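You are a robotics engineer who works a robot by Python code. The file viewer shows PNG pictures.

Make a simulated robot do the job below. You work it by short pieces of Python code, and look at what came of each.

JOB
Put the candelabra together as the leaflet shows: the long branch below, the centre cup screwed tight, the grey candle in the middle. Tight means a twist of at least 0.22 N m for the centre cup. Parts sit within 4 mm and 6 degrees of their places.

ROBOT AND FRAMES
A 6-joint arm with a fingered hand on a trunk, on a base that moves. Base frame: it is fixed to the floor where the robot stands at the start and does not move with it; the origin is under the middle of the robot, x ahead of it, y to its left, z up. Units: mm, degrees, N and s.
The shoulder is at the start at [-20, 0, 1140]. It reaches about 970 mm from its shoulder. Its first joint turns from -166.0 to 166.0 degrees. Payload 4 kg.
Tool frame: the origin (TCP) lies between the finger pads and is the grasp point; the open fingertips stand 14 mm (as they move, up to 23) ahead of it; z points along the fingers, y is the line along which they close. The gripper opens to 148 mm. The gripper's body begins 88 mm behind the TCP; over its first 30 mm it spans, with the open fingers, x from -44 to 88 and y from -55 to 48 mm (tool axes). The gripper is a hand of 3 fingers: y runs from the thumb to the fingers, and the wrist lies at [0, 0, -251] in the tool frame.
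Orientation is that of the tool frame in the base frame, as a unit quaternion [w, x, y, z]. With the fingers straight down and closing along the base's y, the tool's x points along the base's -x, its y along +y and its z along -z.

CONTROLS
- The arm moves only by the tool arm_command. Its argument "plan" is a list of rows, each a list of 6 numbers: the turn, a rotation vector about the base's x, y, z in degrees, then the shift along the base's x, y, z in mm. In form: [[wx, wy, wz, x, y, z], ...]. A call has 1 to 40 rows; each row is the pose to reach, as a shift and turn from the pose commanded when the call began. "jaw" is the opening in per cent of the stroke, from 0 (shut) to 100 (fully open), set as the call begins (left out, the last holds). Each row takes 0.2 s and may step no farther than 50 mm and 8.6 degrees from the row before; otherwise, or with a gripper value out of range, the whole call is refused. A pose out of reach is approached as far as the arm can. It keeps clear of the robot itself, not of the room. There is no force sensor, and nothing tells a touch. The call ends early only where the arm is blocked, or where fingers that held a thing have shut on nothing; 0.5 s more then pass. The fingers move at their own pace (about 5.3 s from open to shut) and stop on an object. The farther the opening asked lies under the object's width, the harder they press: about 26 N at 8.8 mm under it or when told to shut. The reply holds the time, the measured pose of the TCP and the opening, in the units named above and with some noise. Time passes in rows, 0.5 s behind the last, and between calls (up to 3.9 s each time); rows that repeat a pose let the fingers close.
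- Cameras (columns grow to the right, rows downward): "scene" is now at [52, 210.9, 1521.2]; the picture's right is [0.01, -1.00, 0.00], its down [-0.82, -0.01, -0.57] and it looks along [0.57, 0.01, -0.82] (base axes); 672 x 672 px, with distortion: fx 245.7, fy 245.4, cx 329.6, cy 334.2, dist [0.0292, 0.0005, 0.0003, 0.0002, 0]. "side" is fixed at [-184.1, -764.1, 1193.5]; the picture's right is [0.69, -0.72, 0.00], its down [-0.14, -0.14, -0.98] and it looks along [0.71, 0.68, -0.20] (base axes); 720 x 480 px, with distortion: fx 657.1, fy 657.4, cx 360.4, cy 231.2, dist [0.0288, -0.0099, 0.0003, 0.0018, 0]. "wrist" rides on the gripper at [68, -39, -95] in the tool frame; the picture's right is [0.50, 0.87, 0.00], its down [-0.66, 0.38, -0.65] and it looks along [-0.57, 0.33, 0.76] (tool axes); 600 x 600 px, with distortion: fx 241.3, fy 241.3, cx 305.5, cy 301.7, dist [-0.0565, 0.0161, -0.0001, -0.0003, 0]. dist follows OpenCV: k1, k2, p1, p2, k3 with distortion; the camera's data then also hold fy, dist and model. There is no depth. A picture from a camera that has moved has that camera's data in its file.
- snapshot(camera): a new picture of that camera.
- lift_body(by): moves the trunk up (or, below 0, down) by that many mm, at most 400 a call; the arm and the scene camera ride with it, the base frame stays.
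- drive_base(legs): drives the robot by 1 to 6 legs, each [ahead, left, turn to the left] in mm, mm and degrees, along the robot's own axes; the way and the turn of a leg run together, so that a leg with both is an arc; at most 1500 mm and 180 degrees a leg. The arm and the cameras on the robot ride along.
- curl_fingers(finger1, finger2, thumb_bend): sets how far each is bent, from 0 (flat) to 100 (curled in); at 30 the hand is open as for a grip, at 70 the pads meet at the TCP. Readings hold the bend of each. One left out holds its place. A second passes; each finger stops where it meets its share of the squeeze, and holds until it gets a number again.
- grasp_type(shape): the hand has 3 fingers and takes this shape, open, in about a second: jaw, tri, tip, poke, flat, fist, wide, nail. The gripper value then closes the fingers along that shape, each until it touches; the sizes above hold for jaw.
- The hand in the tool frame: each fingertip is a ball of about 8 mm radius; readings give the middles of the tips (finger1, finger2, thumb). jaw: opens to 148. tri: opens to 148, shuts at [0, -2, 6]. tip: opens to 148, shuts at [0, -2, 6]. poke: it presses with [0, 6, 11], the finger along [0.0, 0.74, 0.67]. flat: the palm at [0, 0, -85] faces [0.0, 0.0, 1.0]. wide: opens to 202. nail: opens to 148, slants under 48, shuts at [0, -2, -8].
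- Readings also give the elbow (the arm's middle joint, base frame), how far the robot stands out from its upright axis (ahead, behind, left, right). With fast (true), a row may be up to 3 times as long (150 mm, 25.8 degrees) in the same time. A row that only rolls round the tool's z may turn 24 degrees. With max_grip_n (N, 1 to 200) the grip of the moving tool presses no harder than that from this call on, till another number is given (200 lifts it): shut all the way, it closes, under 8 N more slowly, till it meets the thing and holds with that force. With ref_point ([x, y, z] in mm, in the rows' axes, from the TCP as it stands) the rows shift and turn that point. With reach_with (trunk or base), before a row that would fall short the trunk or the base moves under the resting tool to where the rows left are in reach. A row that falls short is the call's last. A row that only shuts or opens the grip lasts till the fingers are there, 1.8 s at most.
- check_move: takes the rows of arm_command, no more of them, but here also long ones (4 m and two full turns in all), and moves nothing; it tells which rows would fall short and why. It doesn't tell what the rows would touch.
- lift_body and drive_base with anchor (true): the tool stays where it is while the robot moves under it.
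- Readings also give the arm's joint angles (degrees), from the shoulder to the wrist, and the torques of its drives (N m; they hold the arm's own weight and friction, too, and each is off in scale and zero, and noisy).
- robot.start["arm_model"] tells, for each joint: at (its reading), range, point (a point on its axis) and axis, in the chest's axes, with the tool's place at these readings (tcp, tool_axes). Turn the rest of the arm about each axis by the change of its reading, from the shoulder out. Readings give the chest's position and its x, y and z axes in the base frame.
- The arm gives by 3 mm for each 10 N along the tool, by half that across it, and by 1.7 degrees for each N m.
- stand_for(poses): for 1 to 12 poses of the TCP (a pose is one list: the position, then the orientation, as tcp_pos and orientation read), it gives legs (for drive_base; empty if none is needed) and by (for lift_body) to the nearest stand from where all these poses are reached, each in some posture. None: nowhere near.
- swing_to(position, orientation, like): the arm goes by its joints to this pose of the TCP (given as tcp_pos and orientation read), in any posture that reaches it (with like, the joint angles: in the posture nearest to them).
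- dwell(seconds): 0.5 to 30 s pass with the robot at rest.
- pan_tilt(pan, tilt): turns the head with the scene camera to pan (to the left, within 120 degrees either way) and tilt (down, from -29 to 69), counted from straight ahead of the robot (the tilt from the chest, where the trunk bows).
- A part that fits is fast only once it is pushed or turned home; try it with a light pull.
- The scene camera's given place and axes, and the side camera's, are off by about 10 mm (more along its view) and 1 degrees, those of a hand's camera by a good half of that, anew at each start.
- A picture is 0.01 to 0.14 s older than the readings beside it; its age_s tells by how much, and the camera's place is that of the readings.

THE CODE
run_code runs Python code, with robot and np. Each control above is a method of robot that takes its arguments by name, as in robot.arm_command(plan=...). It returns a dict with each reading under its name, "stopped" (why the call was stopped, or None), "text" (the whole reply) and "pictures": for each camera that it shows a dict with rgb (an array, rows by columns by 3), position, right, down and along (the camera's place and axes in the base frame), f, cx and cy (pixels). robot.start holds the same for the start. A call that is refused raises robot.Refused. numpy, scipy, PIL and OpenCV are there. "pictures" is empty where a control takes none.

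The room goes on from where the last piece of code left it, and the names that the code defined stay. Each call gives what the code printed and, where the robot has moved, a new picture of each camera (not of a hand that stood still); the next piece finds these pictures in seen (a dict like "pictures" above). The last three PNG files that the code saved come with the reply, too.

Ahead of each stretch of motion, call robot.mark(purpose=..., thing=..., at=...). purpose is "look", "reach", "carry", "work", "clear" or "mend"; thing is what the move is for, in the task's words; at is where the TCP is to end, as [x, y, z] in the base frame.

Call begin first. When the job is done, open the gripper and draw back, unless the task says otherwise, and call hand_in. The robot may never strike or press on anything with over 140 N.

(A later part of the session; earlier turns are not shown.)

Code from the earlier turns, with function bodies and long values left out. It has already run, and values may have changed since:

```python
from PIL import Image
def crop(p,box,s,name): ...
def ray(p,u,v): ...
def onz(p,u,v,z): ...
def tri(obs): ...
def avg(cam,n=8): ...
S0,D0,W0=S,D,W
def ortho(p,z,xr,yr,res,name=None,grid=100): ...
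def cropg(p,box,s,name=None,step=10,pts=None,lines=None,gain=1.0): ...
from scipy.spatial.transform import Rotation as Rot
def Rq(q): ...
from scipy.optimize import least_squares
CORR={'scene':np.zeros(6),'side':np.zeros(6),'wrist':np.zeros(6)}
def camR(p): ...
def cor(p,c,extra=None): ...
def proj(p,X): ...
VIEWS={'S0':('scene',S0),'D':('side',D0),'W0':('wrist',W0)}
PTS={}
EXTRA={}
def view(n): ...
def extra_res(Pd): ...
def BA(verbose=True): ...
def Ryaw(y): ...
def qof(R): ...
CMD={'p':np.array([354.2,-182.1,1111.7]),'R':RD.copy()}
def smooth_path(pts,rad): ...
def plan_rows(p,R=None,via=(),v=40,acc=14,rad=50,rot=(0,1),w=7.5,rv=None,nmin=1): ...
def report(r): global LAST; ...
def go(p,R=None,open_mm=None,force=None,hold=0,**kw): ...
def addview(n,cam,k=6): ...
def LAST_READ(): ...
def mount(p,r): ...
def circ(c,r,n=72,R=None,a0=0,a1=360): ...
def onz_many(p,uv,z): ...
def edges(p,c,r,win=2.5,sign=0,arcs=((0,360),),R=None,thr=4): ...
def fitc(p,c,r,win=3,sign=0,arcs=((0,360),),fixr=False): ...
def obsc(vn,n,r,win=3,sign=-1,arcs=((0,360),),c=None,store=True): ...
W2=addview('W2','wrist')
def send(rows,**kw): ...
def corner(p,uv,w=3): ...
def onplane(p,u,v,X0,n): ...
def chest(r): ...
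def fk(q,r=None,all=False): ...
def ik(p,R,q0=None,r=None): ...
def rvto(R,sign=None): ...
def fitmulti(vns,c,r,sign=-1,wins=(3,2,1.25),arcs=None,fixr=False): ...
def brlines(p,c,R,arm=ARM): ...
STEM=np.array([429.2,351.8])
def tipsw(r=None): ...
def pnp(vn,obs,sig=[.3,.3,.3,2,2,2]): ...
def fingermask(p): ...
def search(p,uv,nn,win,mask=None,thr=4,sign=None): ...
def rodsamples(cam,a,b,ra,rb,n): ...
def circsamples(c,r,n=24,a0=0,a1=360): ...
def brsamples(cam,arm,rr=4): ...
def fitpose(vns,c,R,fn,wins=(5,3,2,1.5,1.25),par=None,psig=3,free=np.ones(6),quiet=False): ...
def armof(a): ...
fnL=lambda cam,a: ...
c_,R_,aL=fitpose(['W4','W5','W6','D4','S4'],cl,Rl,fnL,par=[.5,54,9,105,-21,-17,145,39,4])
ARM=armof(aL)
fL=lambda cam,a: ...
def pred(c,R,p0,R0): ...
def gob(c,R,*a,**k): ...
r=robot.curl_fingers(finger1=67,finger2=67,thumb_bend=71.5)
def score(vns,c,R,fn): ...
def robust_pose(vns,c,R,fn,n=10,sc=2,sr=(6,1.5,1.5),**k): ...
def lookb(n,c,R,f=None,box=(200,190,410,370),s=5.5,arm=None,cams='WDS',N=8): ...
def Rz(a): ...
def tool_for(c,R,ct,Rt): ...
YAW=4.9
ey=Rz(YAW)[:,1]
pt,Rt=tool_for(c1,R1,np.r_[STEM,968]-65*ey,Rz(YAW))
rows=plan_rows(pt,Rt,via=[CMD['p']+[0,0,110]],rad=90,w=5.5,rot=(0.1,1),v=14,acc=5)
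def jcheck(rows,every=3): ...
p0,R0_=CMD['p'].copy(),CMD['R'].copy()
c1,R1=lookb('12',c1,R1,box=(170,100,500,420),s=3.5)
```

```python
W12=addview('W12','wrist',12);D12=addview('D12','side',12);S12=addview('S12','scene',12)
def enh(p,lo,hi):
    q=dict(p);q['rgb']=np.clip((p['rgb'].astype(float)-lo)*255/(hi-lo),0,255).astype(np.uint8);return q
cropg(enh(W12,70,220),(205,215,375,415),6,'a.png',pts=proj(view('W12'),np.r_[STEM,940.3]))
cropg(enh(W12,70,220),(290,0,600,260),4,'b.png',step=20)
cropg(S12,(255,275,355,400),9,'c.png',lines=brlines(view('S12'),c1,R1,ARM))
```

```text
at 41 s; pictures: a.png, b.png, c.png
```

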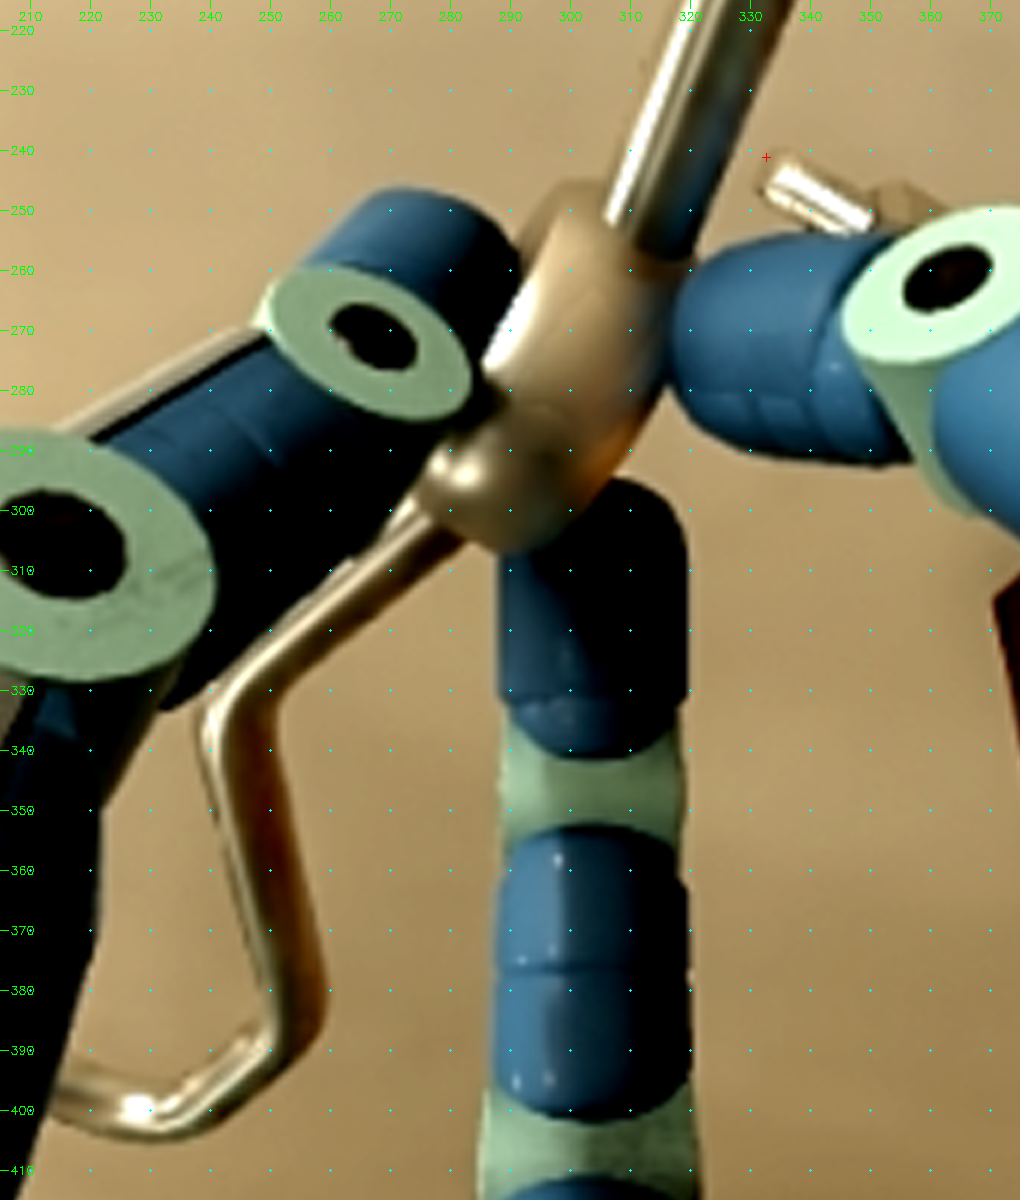

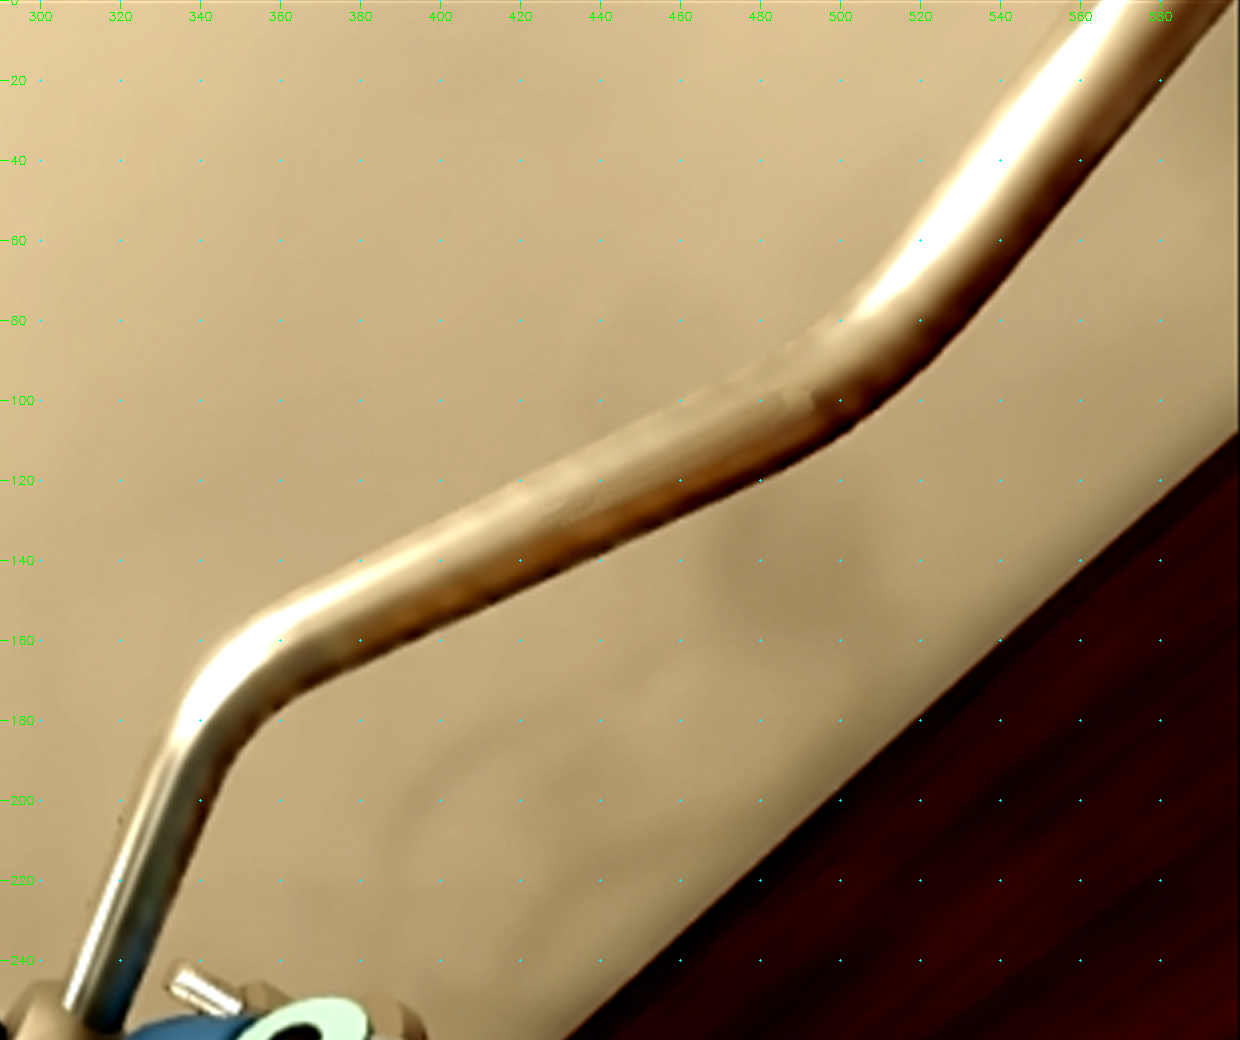

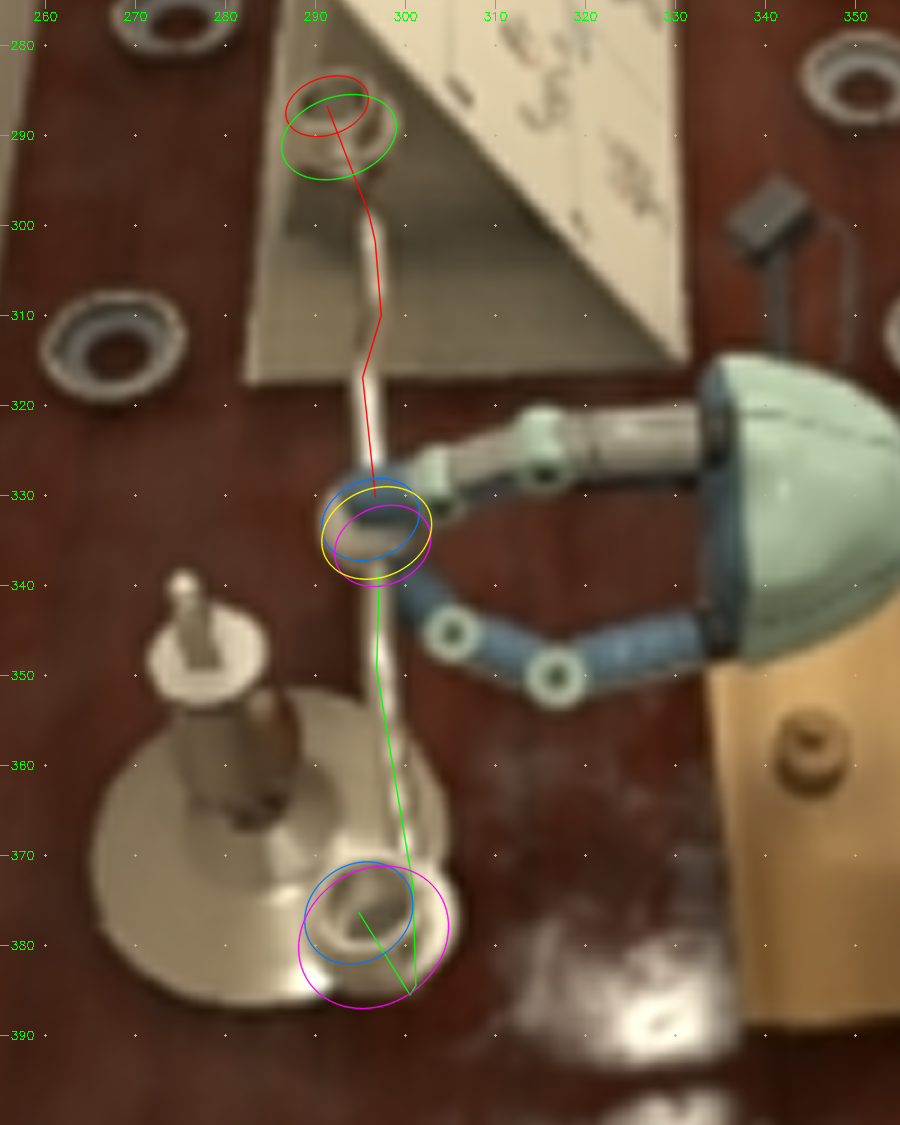

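```python
FOOT=np.array([429.3,352.1,767.1]);PTS['pin']=np.r_[STEM,940.2]
def fitcam(vn,obs,circles,sig=[.25,.25,.25,1.5,1.5,1.5],wins=(4,2,1.5)):
    k,p0=VIEWS[vn];e=np.zeros(6);m=fingermask(p0)
    for w in wins:
        p=cor(p0,CORR[k],e);Xs=[];Es=[];Ns=[]
        for c,r_,a0,a1 in circles:
            X,T=circsamples(c,r_,60,a0,a1);uv=proj(p,X);t=proj(p,X+.2*T)-uv;t/=np.linalg.norm(t,axis=1)[:,None];nn=np.c_[t[:,1],-t[:,0]]
            E,ok=search(p,uv,nn,w,m,thr=12);Xs.append(X[ok]);Es.append(E[ok]);Ns.append(nn[ok])
        X,E,N=[np.concatenate(a) for a in (Xs,Es,Ns)]
        def f(e):
            q=cor(p0,CORR[k],e);r=[((proj(q,X)-E)*N).sum(1)/1.2,e/sig]
            if obs:r.append(((proj(q,[PTS[n] for n in obs])-np.array(list(obs.values())))/.4).ravel())
            return np.concatenate(r)
        s=least_squares(f,e,loss='soft_l1',f_scale=1.5);e=s.x
    EXTRA[vn]=e;print('cam',vn,e,len(X),'edge',np.median(np.abs(s.fun[:len(X)]*1.2)).round(2),'pts',(s.fun[len(X)+6:]*.4).round(1))
fitcam('W12',{'pin':(333.8,243.7)},[(FOOT,65.8,0,360)])
def fitb_pts(c,R,pts,edgepts,arm,rr=4.46):
    # pts: (view, model xyz, uv, sigma); edgepts: (view, seg index, side, uv) on the underside silhouette
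    def f(x):
        R2=Rot.from_rotvec(x[:3],degrees=True).as_matrix()@R;c2=c+x[3:];r=[]
        for v,X,uv,s in pts:r+=list((proj(view(v),c2+R2@np.array(X,float))[0]-uv)/s)
        for v,i,sd,uv,rad in edgepts:
            o,d=ray(view(v),*uv);a=c2+R2@(arm[i]*[sd,1,1]);b=c2+R2@(arm[i+1]*[sd,1,1]);n=np.cross(d,b-a);n/=np.linalg.norm(n)
            r.append((abs((a-o)@n)-rad)/.35)
        return np.array(r)
    s=least_squares(f,np.zeros(6),loss='soft_l1');R2=Rot.from_rotvec(s.x[:3],degrees=True).as_matrix()@R
    print(c+s.x[3:],Rot.from_matrix(R2).as_euler('ZYX',degrees=True),'+-',np.sqrt(np.diag(np.linalg.inv(s.jac.T@s.jac))),s.fun.round(1));return c+s.x[3:],R2
T=ARM[-1];Tn=T*[-1,1,1]
pts=[('D12',Tn,(97.2,213.2),.6),('D12',Tn-[0,0,14],(97.5,221.8),.6),('D12',T,(227,197.6),.7),('S12',Tn,(295.8,375.4),.5),('S12',T,(292.3,286.1),.7),('D12',ARM[1]*[-1,1,1],(146,223.5),.7),('D12',ARM[2]*[-1,1,1],(121.5,246.2),.7)]
ed=[('W12',0,1,(322.5,253),4.46),('W12',0,1,(344,200),4.46),('W12',1,1,(380,166),4.46),('W12',1,1,(460,129.5),4.46),('W12',2,1,(540,70.5),4.46),('W12',2,1,(581,20),4.46),
('W12',0,-1,(280,306.5),4.46),('W12',0,-1,(260,322.3),4.46),('W12',1,-1,(252.7,345),4.46),('W12',1,-1,(258.5,375),4.46),('W12',1,-1,(241.3,350),4.46),('W12',1,-1,(247.3,375),4.46),('W12',2,-1,(245,399.5),4.46),('W12',4,-1,(216,402.3),4.46)]
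c2,R2=fitb_pts(c1,R1,pts,ed,ARM)
fitb_pts(c1,R1,[],ed,ARM);fitb_pts(c1,R1,pts,[],ARM)
print('tips in branch',((tipsw()-c2)@R2).round(1).tolist())
cropg(enh(W12,70,220),(205,215,375,415),6,'a.png',pts=proj(view('W12'),PTS['pin']),lines=brlines(view('W12'),c2,R2,ARM))
cropg(D12,(70,180,250,290),7,'b.png',lines=brlines(view('D12'),c2,R2,ARM),pts=proj(view('D12'),PTS['pin']))
```

```text
cam W12 [ 0.12 -0.05 -0.07  0.26  1.56  1.01] 31 edge 0.17 pts [-0.1 -0. ]
[434.25 290.38 967.11] [ 8.23  1.43 -4.94] +- [1.21 0.23 0.32 0.45 0.71 0.3 ] [-0.5  0.4  0.4  0.2  1.2 -0.4 -0.5 -1.  -1.9 -0.  -1.1  2.4 -1.2  1.3
 -0.6 -2.   0.5  4.2  0.4  0.  -1.2 -2.1 -1.3  1.8 -0.7 -3.3  0.6  0.4]
[433.34 291.54 966.87] [ 8.35  1.48 -8.24] +- [3.15 0.41 0.51 0.77 1.22 0.35] [-0.1 -1.4 -0.3  3.1  0.4  0.1 -0.7 -1.3 -1.7  2.6 -0.2 -4.   0.1  1.1]
[433.38 286.46 968.15] [ 8.09  1.53 -8.4 ] +- [2.34 0.42 0.56 0.87 2.14 0.91] [-1.1 -0.4  0.3 -0.5  1.4 -0.5  0.4 -0.4 -1.   0.2 -0.5  2.   0.2  0.9]
tips in branch [[14.4, -7.5, -11.7], [-13.4, -5.1, -12.3], [-0.7, -1.1, 13.6]]
at 41 s; pictures: a.png, b.png
```

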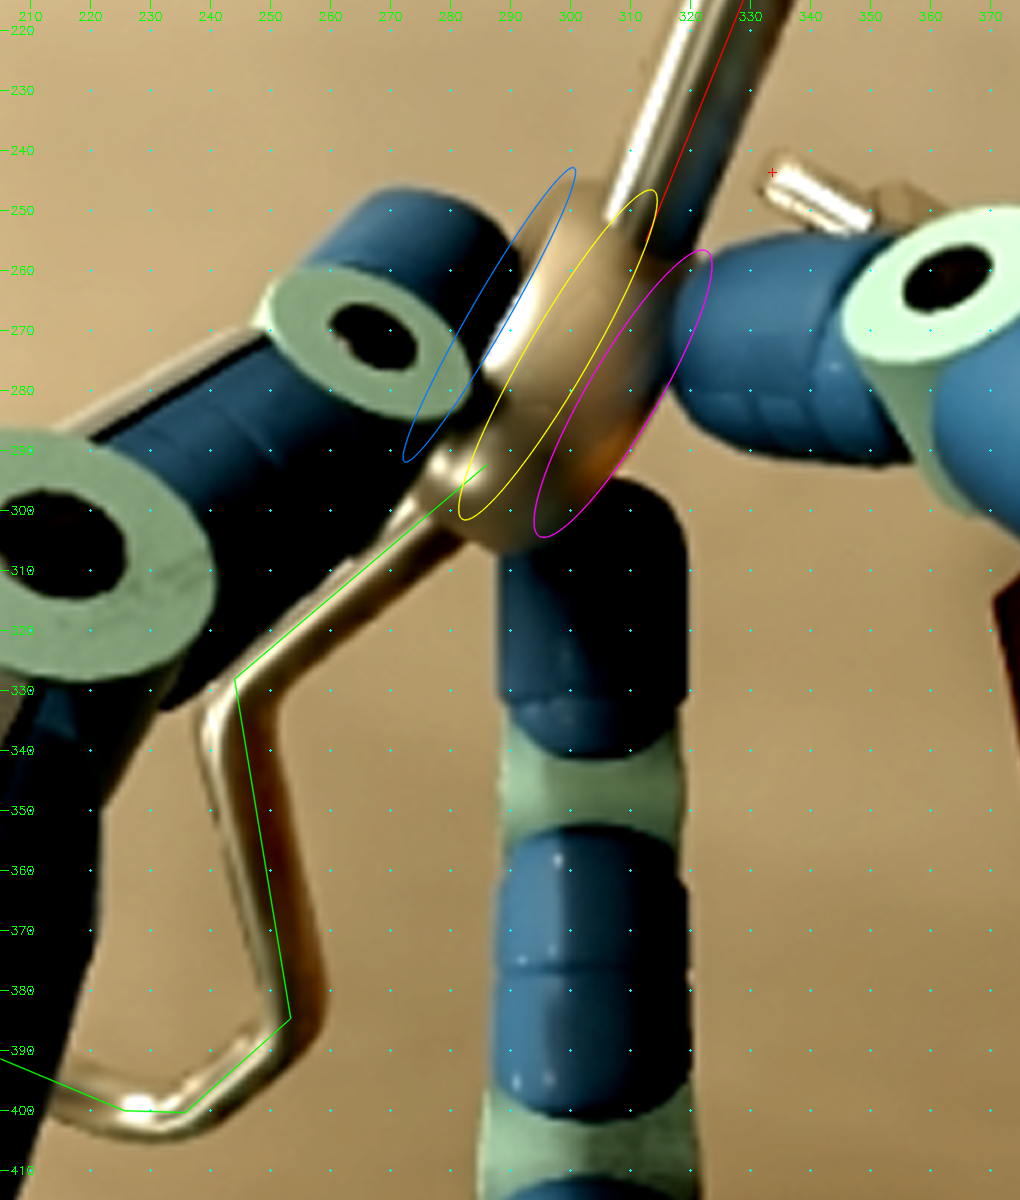

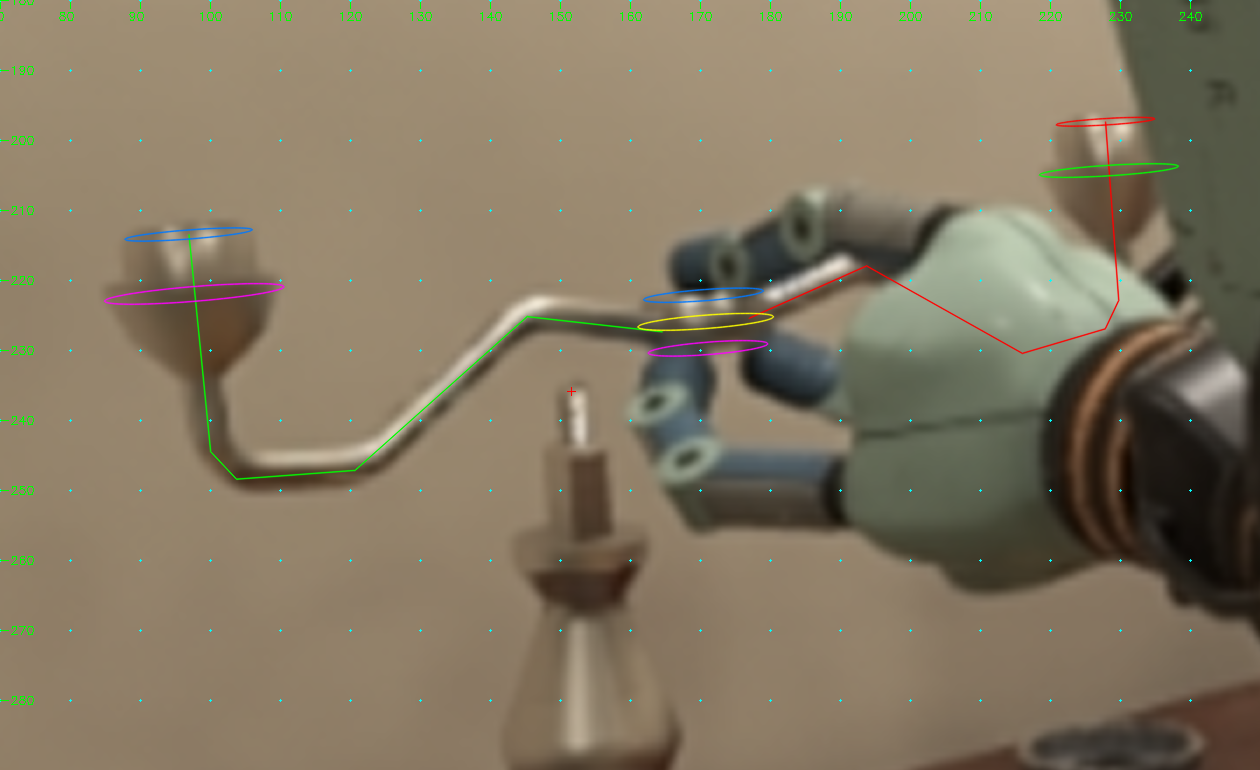

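```python
cropg(enh(W2,20,230),(300,0,470,280),4.2,'a.png')
cropg(enh(W2,10,200),(180,295,310,460),7,'b.png')
```

```text
at 41 s; pictures: a.png, b.png
```

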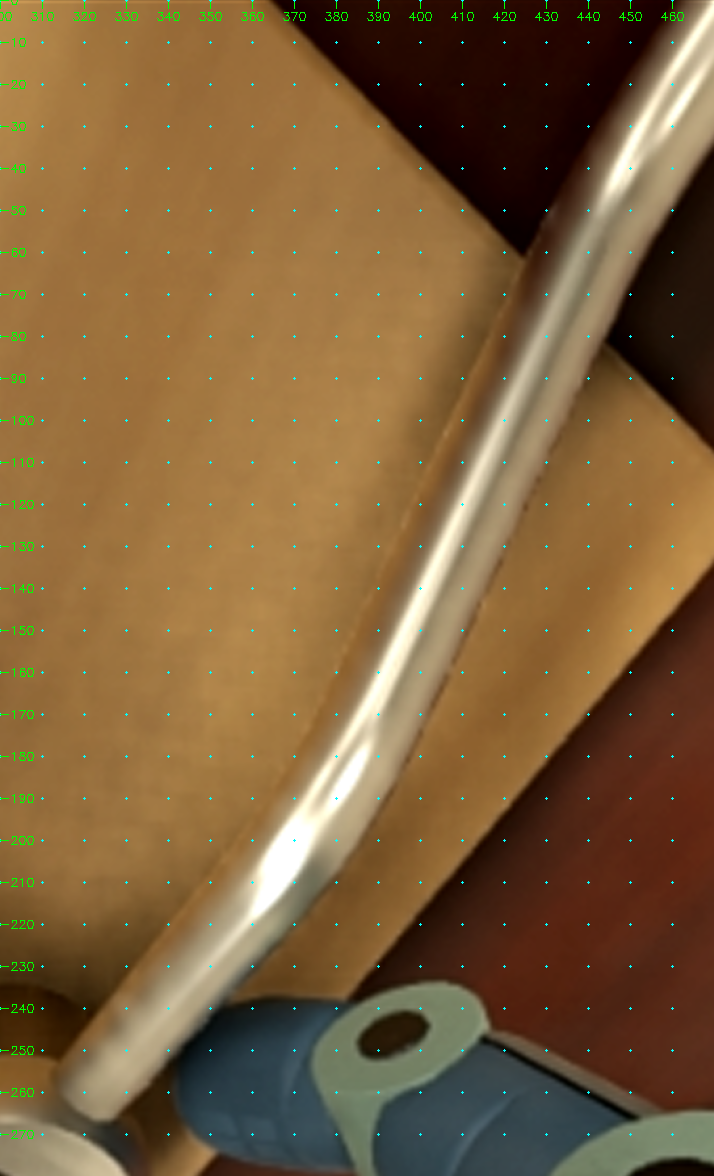

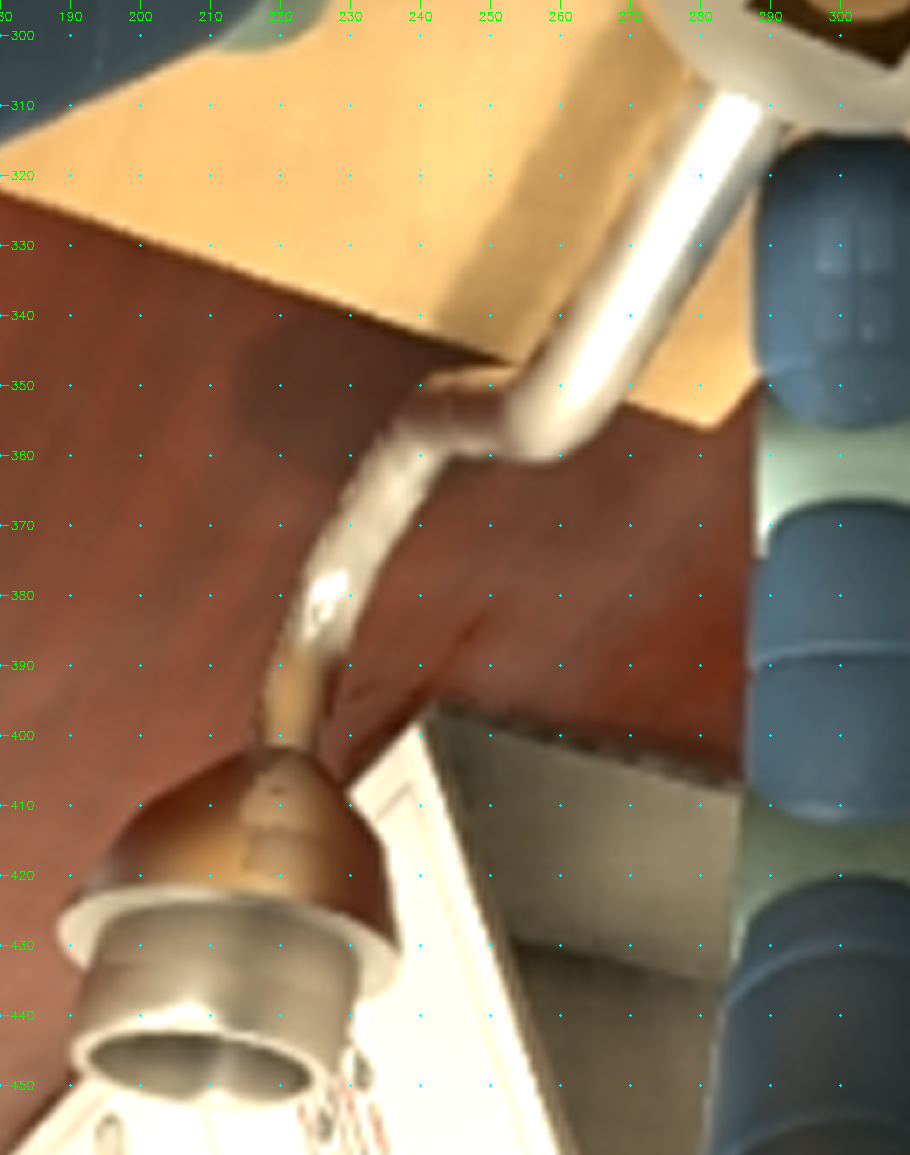

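```python
HP=np.array([[15,7],[17,5],[17,-5],[15,-7.]])
def hubdist(o,d):
    u=np.cross(d,[0,0,1.]);u/=np.linalg.norm(u);w=np.cross(d,u);t=np.radians(np.arange(0,360,1.))
    N=np.cos(t)[:,None]*u+np.sin(t)[:,None]*w
    h=(np.hypot(N[:,0],N[:,1])[:,None]*HP[:,0]+N[:,2:3]*HP[:,1]).max(1)
    return (N@o-h).max()
def bres(c,R,arm,rr,pts,edp,hub):
    r=[]
    for v,(i,sd,dz),uv,s in pts:r+=list((proj(view(v),c+R@(arm[i]*[sd,1,1]+[0,0,dz]))[0]-uv)/s)
    for v,i,sd,uv in edp:
        o,d=ray(view(v),*uv);a=c+R@(arm[i]*[sd,1,1]);b=c+R@(arm[i+1]*[sd,1,1]);n=np.cross(d,b-a);n/=np.linalg.norm(n)
        r.append((abs((a-o)@n)-rr)/.35)
    for v,uv in hub:
        o,d=ray(view(v),*uv);r.append(hubdist(R.T@(o-c),R.T@d)/.35)
    return np.array(r)
pts=[('D12',(5,-1,0),(97.2,213.2),.6),('D12',(5,-1,-14),(97.5,221.8),.6),('D12',(5,1,0),(227,197.6),.7),('S12',(5,-1,0),(295.8,375.4),.5),('S12',(5,1,0),(292.3,286.1),.7),('D12',(1,-1,0),(146,224),.7),('D12',(2,-1,0),(121.5,246.7),.7)]
ed=[e[:4] for e in ed]+[('W12',0,1,(304.7,245)),('W12',1,1,(420,119)),('W12',2,1,(540,23.5))]
hub=[('W12',u) for u in [(302,245),(297,247.5),(292,255),(288,307),(283,305),(295,306.5),(302,301),(308,293),(313,285)]]
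ed2=[('W2',0,-1,(320,245.3)),('W2',0,-1,(345,211.5)),('W2',0,-1,(335,257.3)),('W2',0,-1,(365,223.5)),('W2',1,-1,(390,139.5)),('W2',1,-1,(413,86)),('W2',1,-1,(410,153)),('W2',1,-1,(437,96)),
('W2',0,1,(284,324.5)),('W2',0,1,(271,347)),('W2',0,1,(276,311)),('W2',0,1,(258,340)),('W2',1,1,(249,347.5)),('W2',1,1,(249,360.3)),('W2',2,1,(240,367.5)),('W2',2,1,(229,364.5)),('W2',4,1,(216.3,398)),('W2',4,1,(226.8,398))]
c_up=PTS['hubL']-[0,0,7];R_up=Rz(4.88)
def f(x,rep=False):
    arm=armof(x[6:]);R=Rot.from_rotvec(x[:3],degrees=True).as_matrix()@R2
    a=bres(c2+x[3:6],R,arm,x[14],pts,ed,hub);b=bres(c_up,R_up,arm,x[14],[],ed2,[])
    if rep:print(a.round(1),b.round(1))
    return np.r_[a,b,(x[6:]-aL)/2,(x[12]-144.9)/.4,(x[13]-39.2)/.5]
s=least_squares(f,np.r_[np.zeros(6),aL],loss='soft_l1');f(s.x,True)
c3=c2+s.x[3:6];R3=Rot.from_rotvec(s.x[:3],degrees=True).as_matrix()@R2
print(c3,Rot.from_matrix(R3).as_euler('ZYX',degrees=True),s.x[6:],np.sqrt(np.diag(np.linalg.inv(s.jac.T@s.jac))))
aL2=s.x[6:];ARM=armof(aL2)
print('tips in branch',((tipsw()+EXTRA['W12'][3:]-c3)@R3).round(1).tolist())
cropg(enh(W12,70,220),(205,215,375,415),6,'a.png',pts=proj(view('W12'),PTS['pin']),lines=brlines(view('W12'),c3,R3,ARM))
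cropg(S12,(255,275,355,400),9,'c.png',lines=brlines(view('S12'),c3,R3,ARM)+[proj(view('S12'),circ(np.r_[STEM,900.4],17.5))],pts=proj(view('S12'),PTS['pin']))
print(S12['position'],S0['position'],S12['along'],S0['along'])
```

```text
[-0.6  0.8  0.4  0.6  0.9 -0.6 -0.8 -0.8 -1.3  0.3 -1.4  1.4  0.6  0.7
  1.3  0.  -0.5  0.6 -0.1 -0.  -0.9 -1.9 -0.3 -0.2 -1.5 -1.7  0.1  0.2
  1.   0.7  0.2 -1.3 -0.3 -1.  -0.2  0.8  0.   0.2 -0.  -0.1] [ 0.5  2.6 -0.6 -1.7 -0.7  1.3  0.2  0.3 -2.3 -1.2 -0.5  1.5  0.3  0.7
  0.9  1.2 -0.4 -0.1]
[433.68 289.37 967.07] [ 7.93  1.24 -5.7 ] [ -0.12  54.86   8.94 105.17 -22.65 -19.14 144.95  39.3    4.45] [0.77 0.18 0.2  0.38 0.46 0.2  0.44 0.74 0.41 0.93 0.54 0.74 0.33 0.42
 0.09]
tips in branch [[15.6, -4.9, -10.5], [-12.3, -2.7, -11.1], [0.5, 1.0, 14.9]]
[  52.2  211.1 1521.2] [  52.   210.9 1521.2] [ 0.57  0.01 -0.82] [ 0.57  0.01 -0.82]
at 41 s; pictures: a.png, c.png
```

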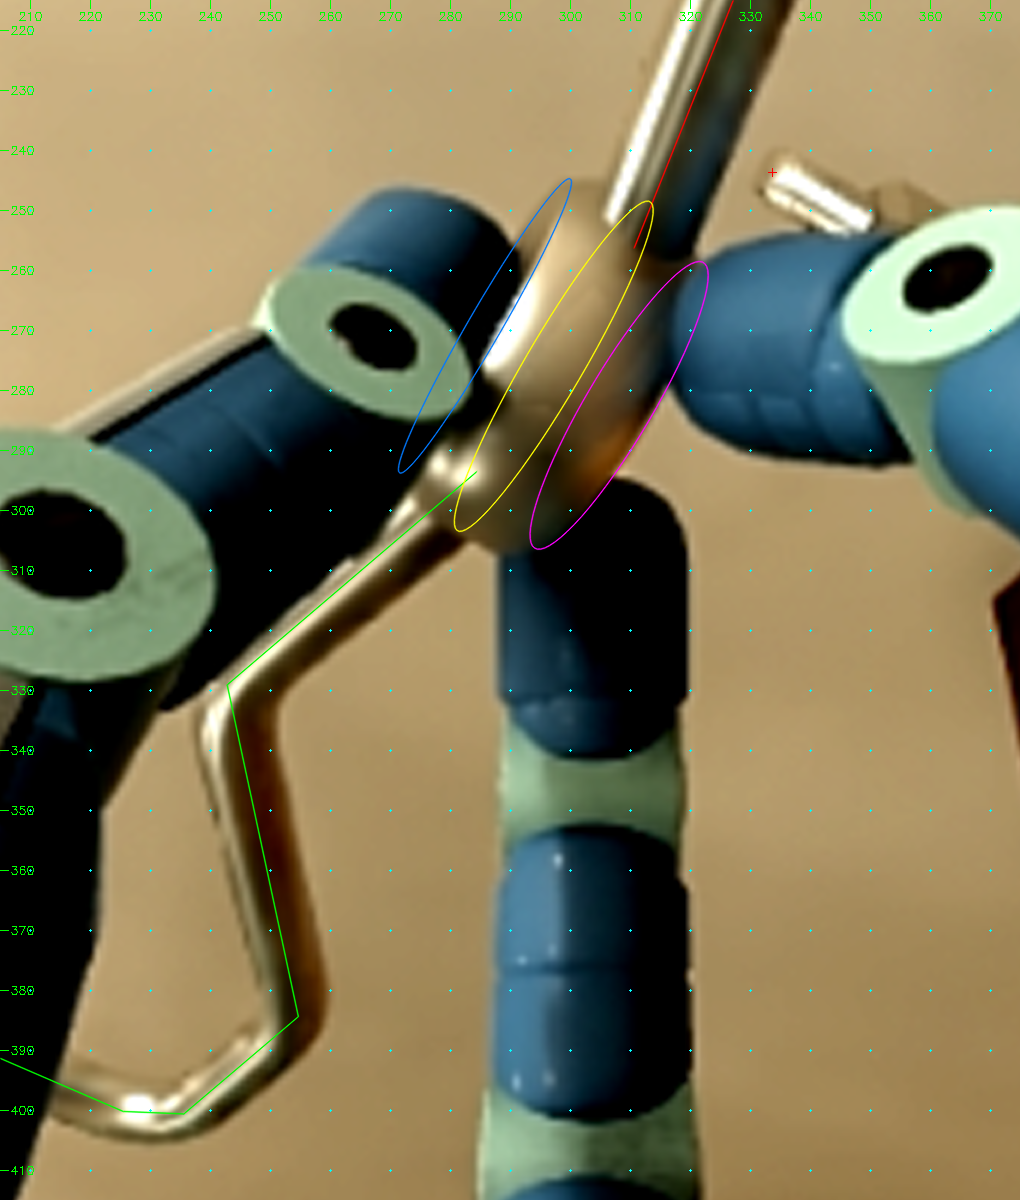

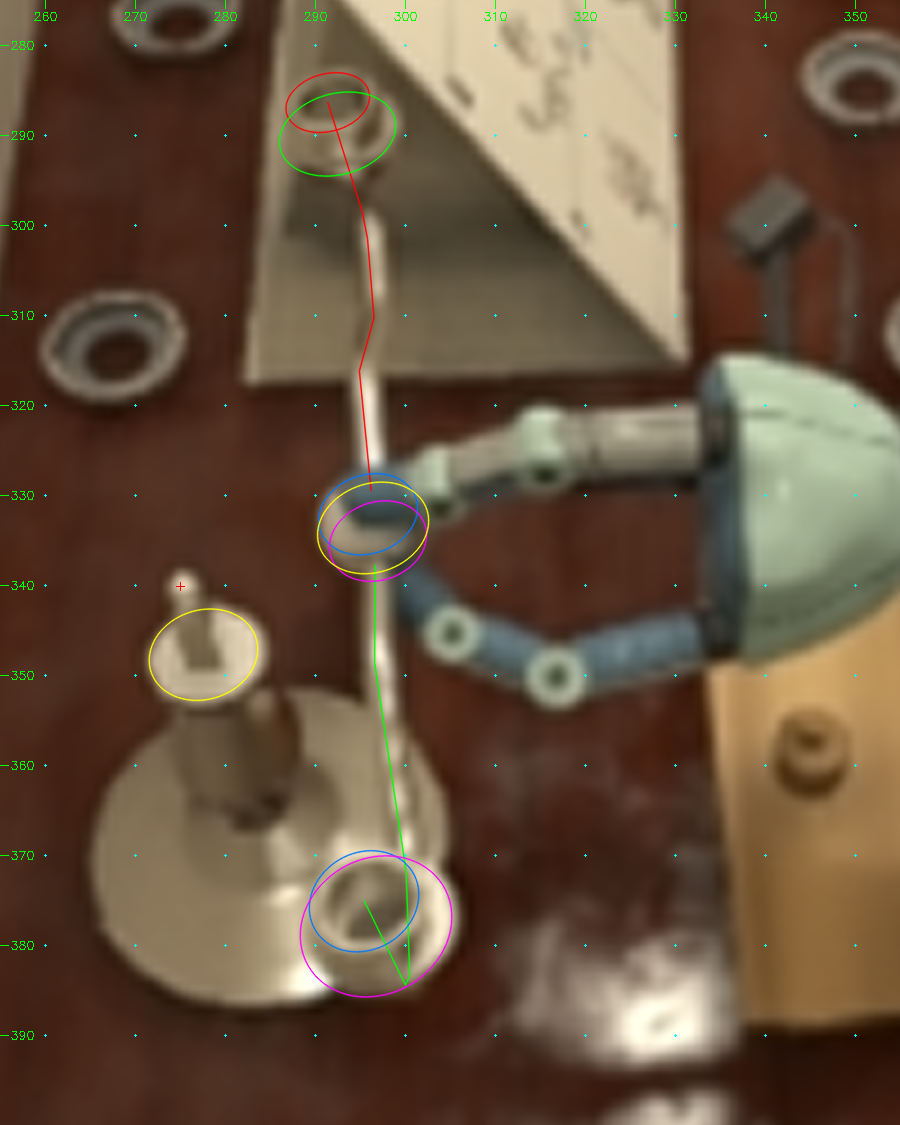

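```python
pt,Rt=tool_for(c3,R3,np.r_[STEM,955],Rz(YAW));print(pt)
c4,R4=gob(c3,R3,pt,Rt,via=[pt+[0,0,13]],rad=12,v=13,acc=4,rot=(0,.7))
W13=addview('W13','wrist',10);D13=addview('D13','side',10);S13=addview('S13','scene',10)
fitcam('W13',{},[(FOOT,65.8,0,360)])
def follow(c,R,va,vb):
    a,b=view(va),view(vb);dR=camR(b)@camR(a).T;return b['position']+dR@(c-a['position']),dR@R
c5,R5=follow(c3,R3,'W12','W13');print(c5,Rot.from_matrix(R5).as_euler('ZYX',degrees=True))
def stemlines(p):
    sq=np.array([[1,1],[1,-1],[-1,-1],[-1,1],[1,1]])*6.
    return [proj(p,circ(np.r_[STEM,z],r_)) for z,r_ in ((940.2,4),(927.4,4),(900.4,17.5))]+[proj(p,np.r_[STEM,0]+np.c_[sq,np.full(5,z)]@Rz(YAW).T) for z in (924.2,900.4)]
cropg(enh(W13,50,220),(225,215,425,415),5.5,'a.png',lines=brlines(view('W13'),c5,R5,ARM)+stemlines(view('W13')))
cropg(D13,(60,180,240,290),7,'b.png',lines=brlines(view('D13'),c5,R5,ARM))
cropg(S13,(240,275,340,400),9,'c.png',lines=brlines(view('S13'),c5,R5,ARM))
```

```text
[429.53 340.17 952.05]
t 43.2 stop None tcp [430.2 340.  951.7] err [ 0.67 -0.17 -0.35] rot err [-0.    0.17 -0.18] grip 15.4
   tips [[18.6, 8.7, 6.6], [-9.3, 10.8, 2.8], [0.1, -13.1, 14.2]] q [-10.7  61.3   0.   99.9  99.   95.2  10.5] tau [ -0.44 -15.96   0.37  -5.31   1.     1.35   0.07]
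cam W13 [ 0.03  0.   -0.01 -0.04  0.46 -0.26] 16 edge 0.08 pts []
[429.48 350.88 954.95] [4.73 0.21 0.  ]
at 43 s; pictures: scene, wrist, side, a.png, b.png, c.png
```

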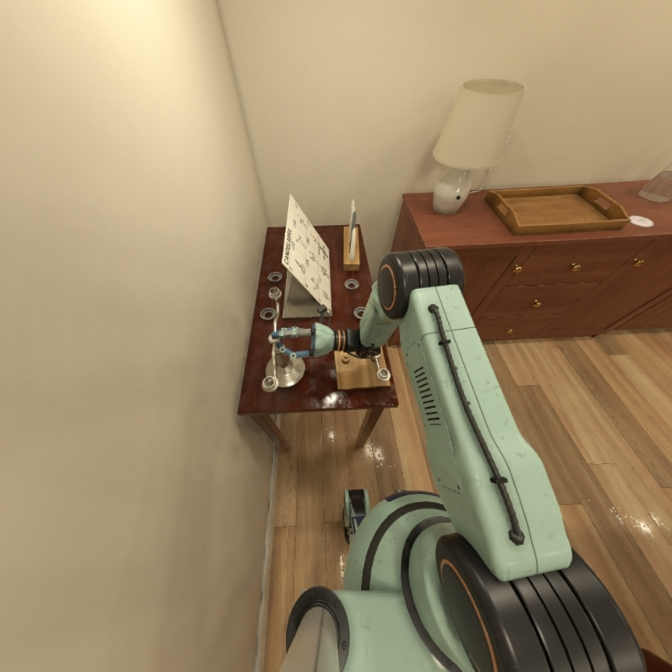

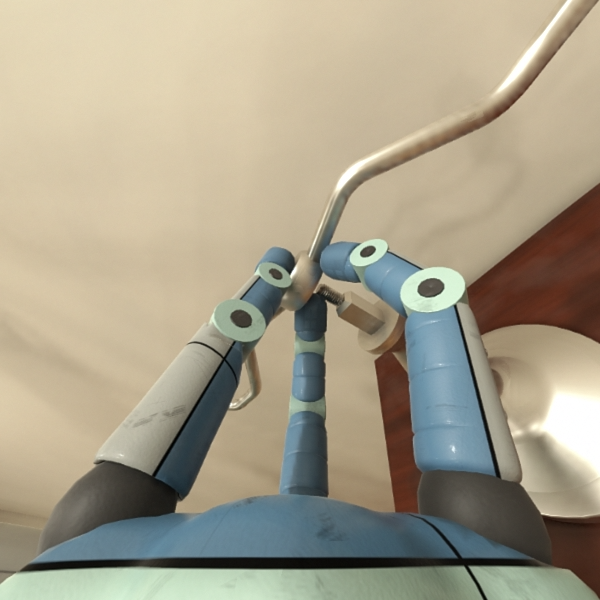

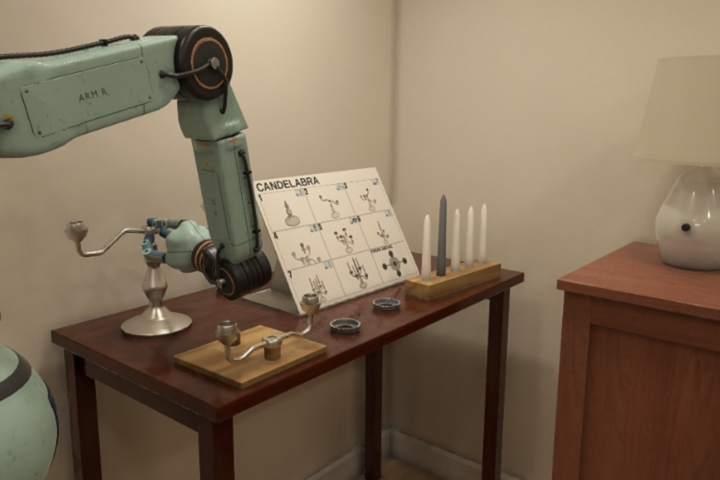

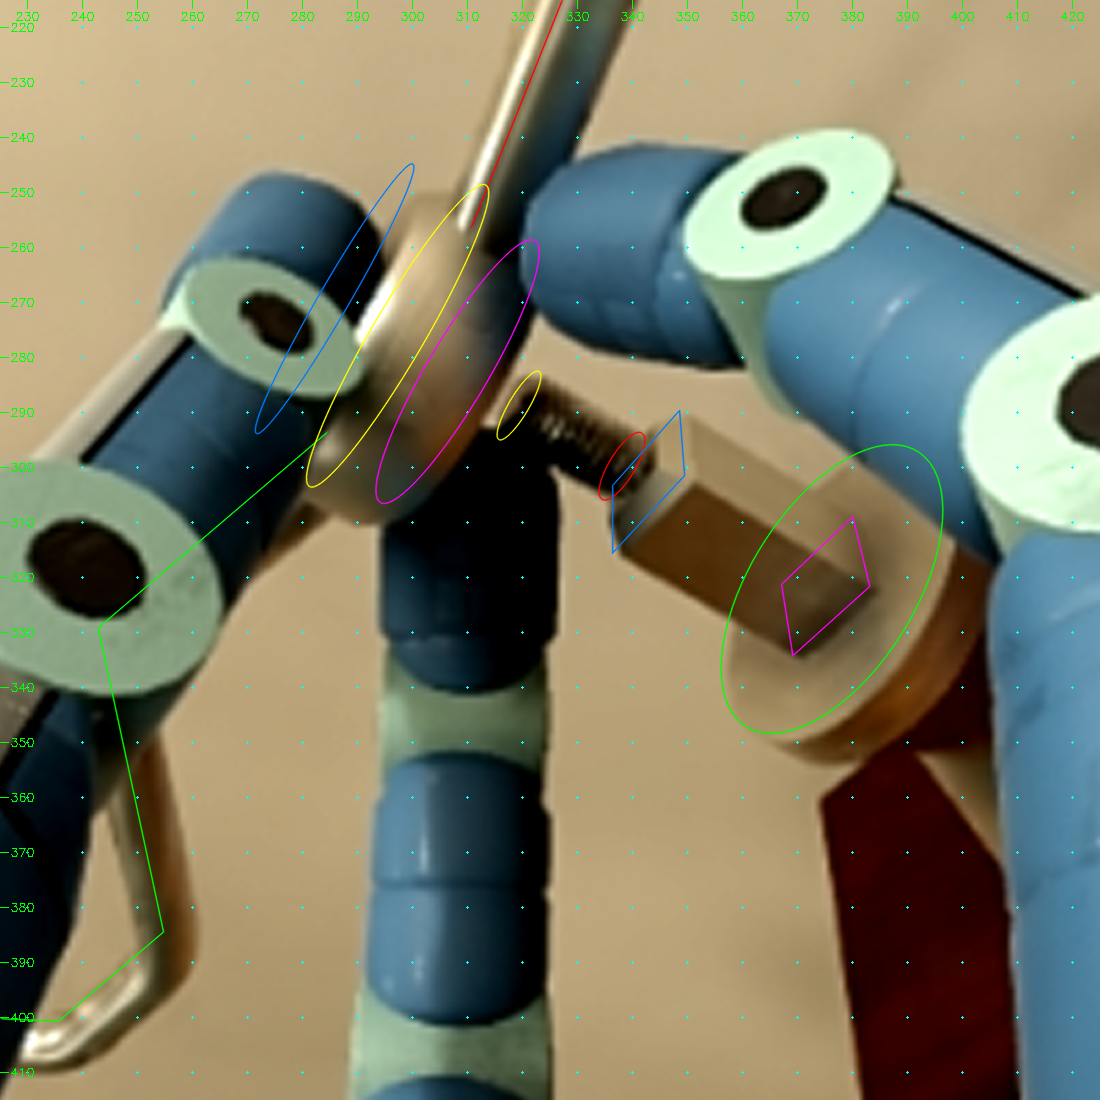

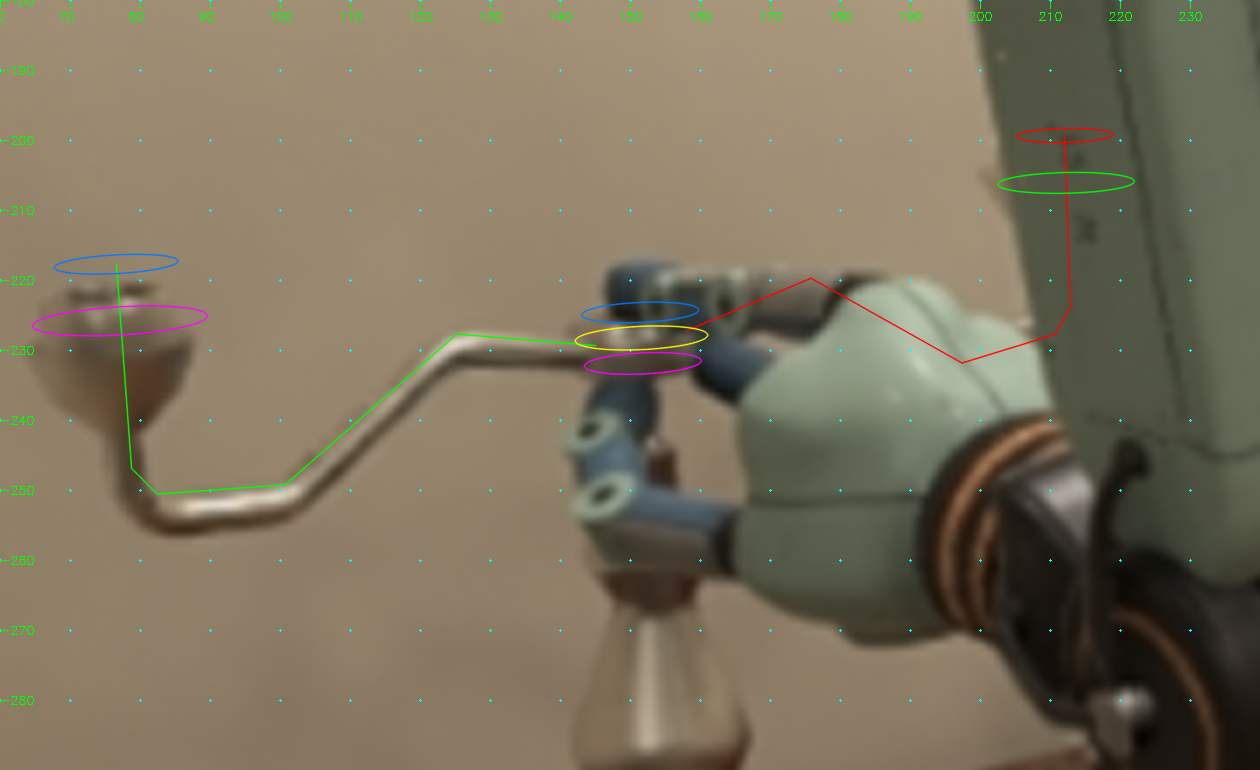

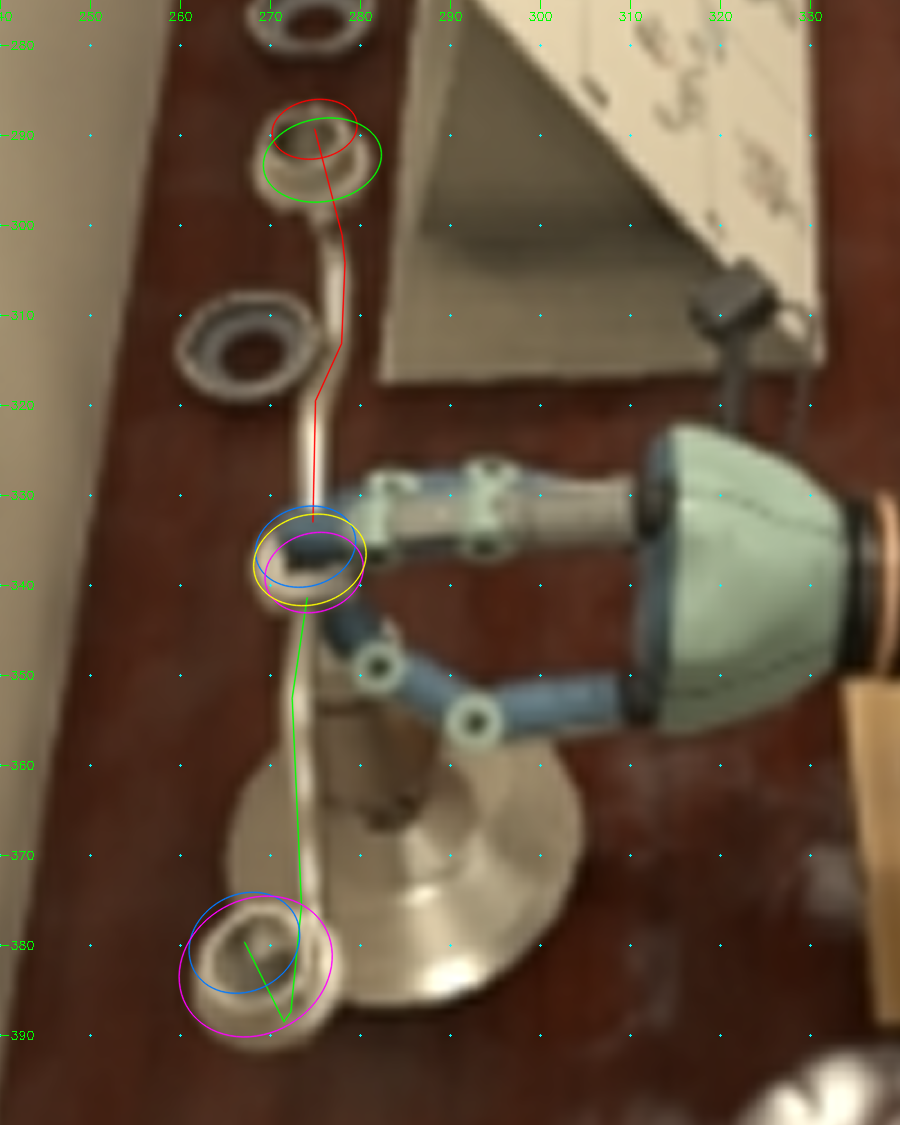

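```python
W13=addview('W13','wrist',8);D13=addview('D13','side',8);S13=addview('S13','scene',8)
cropg(enh(W13,40,220),(215,215,415,425),5.5,'a.png')
cropg(enh(W13,70,220),(290,0,600,260),4,'b.png',step=20)
im1=cropg(D13,(55,200,175,280),8);im2=cropg(S13,(245,280,325,400),8)
Image.fromarray(np.hstack([np.vstack([im1,np.zeros((320,960,3),np.uint8)]),im2])).save('c.png')
```

```text
at 43 s; pictures: a.png, b.png, c.png
```

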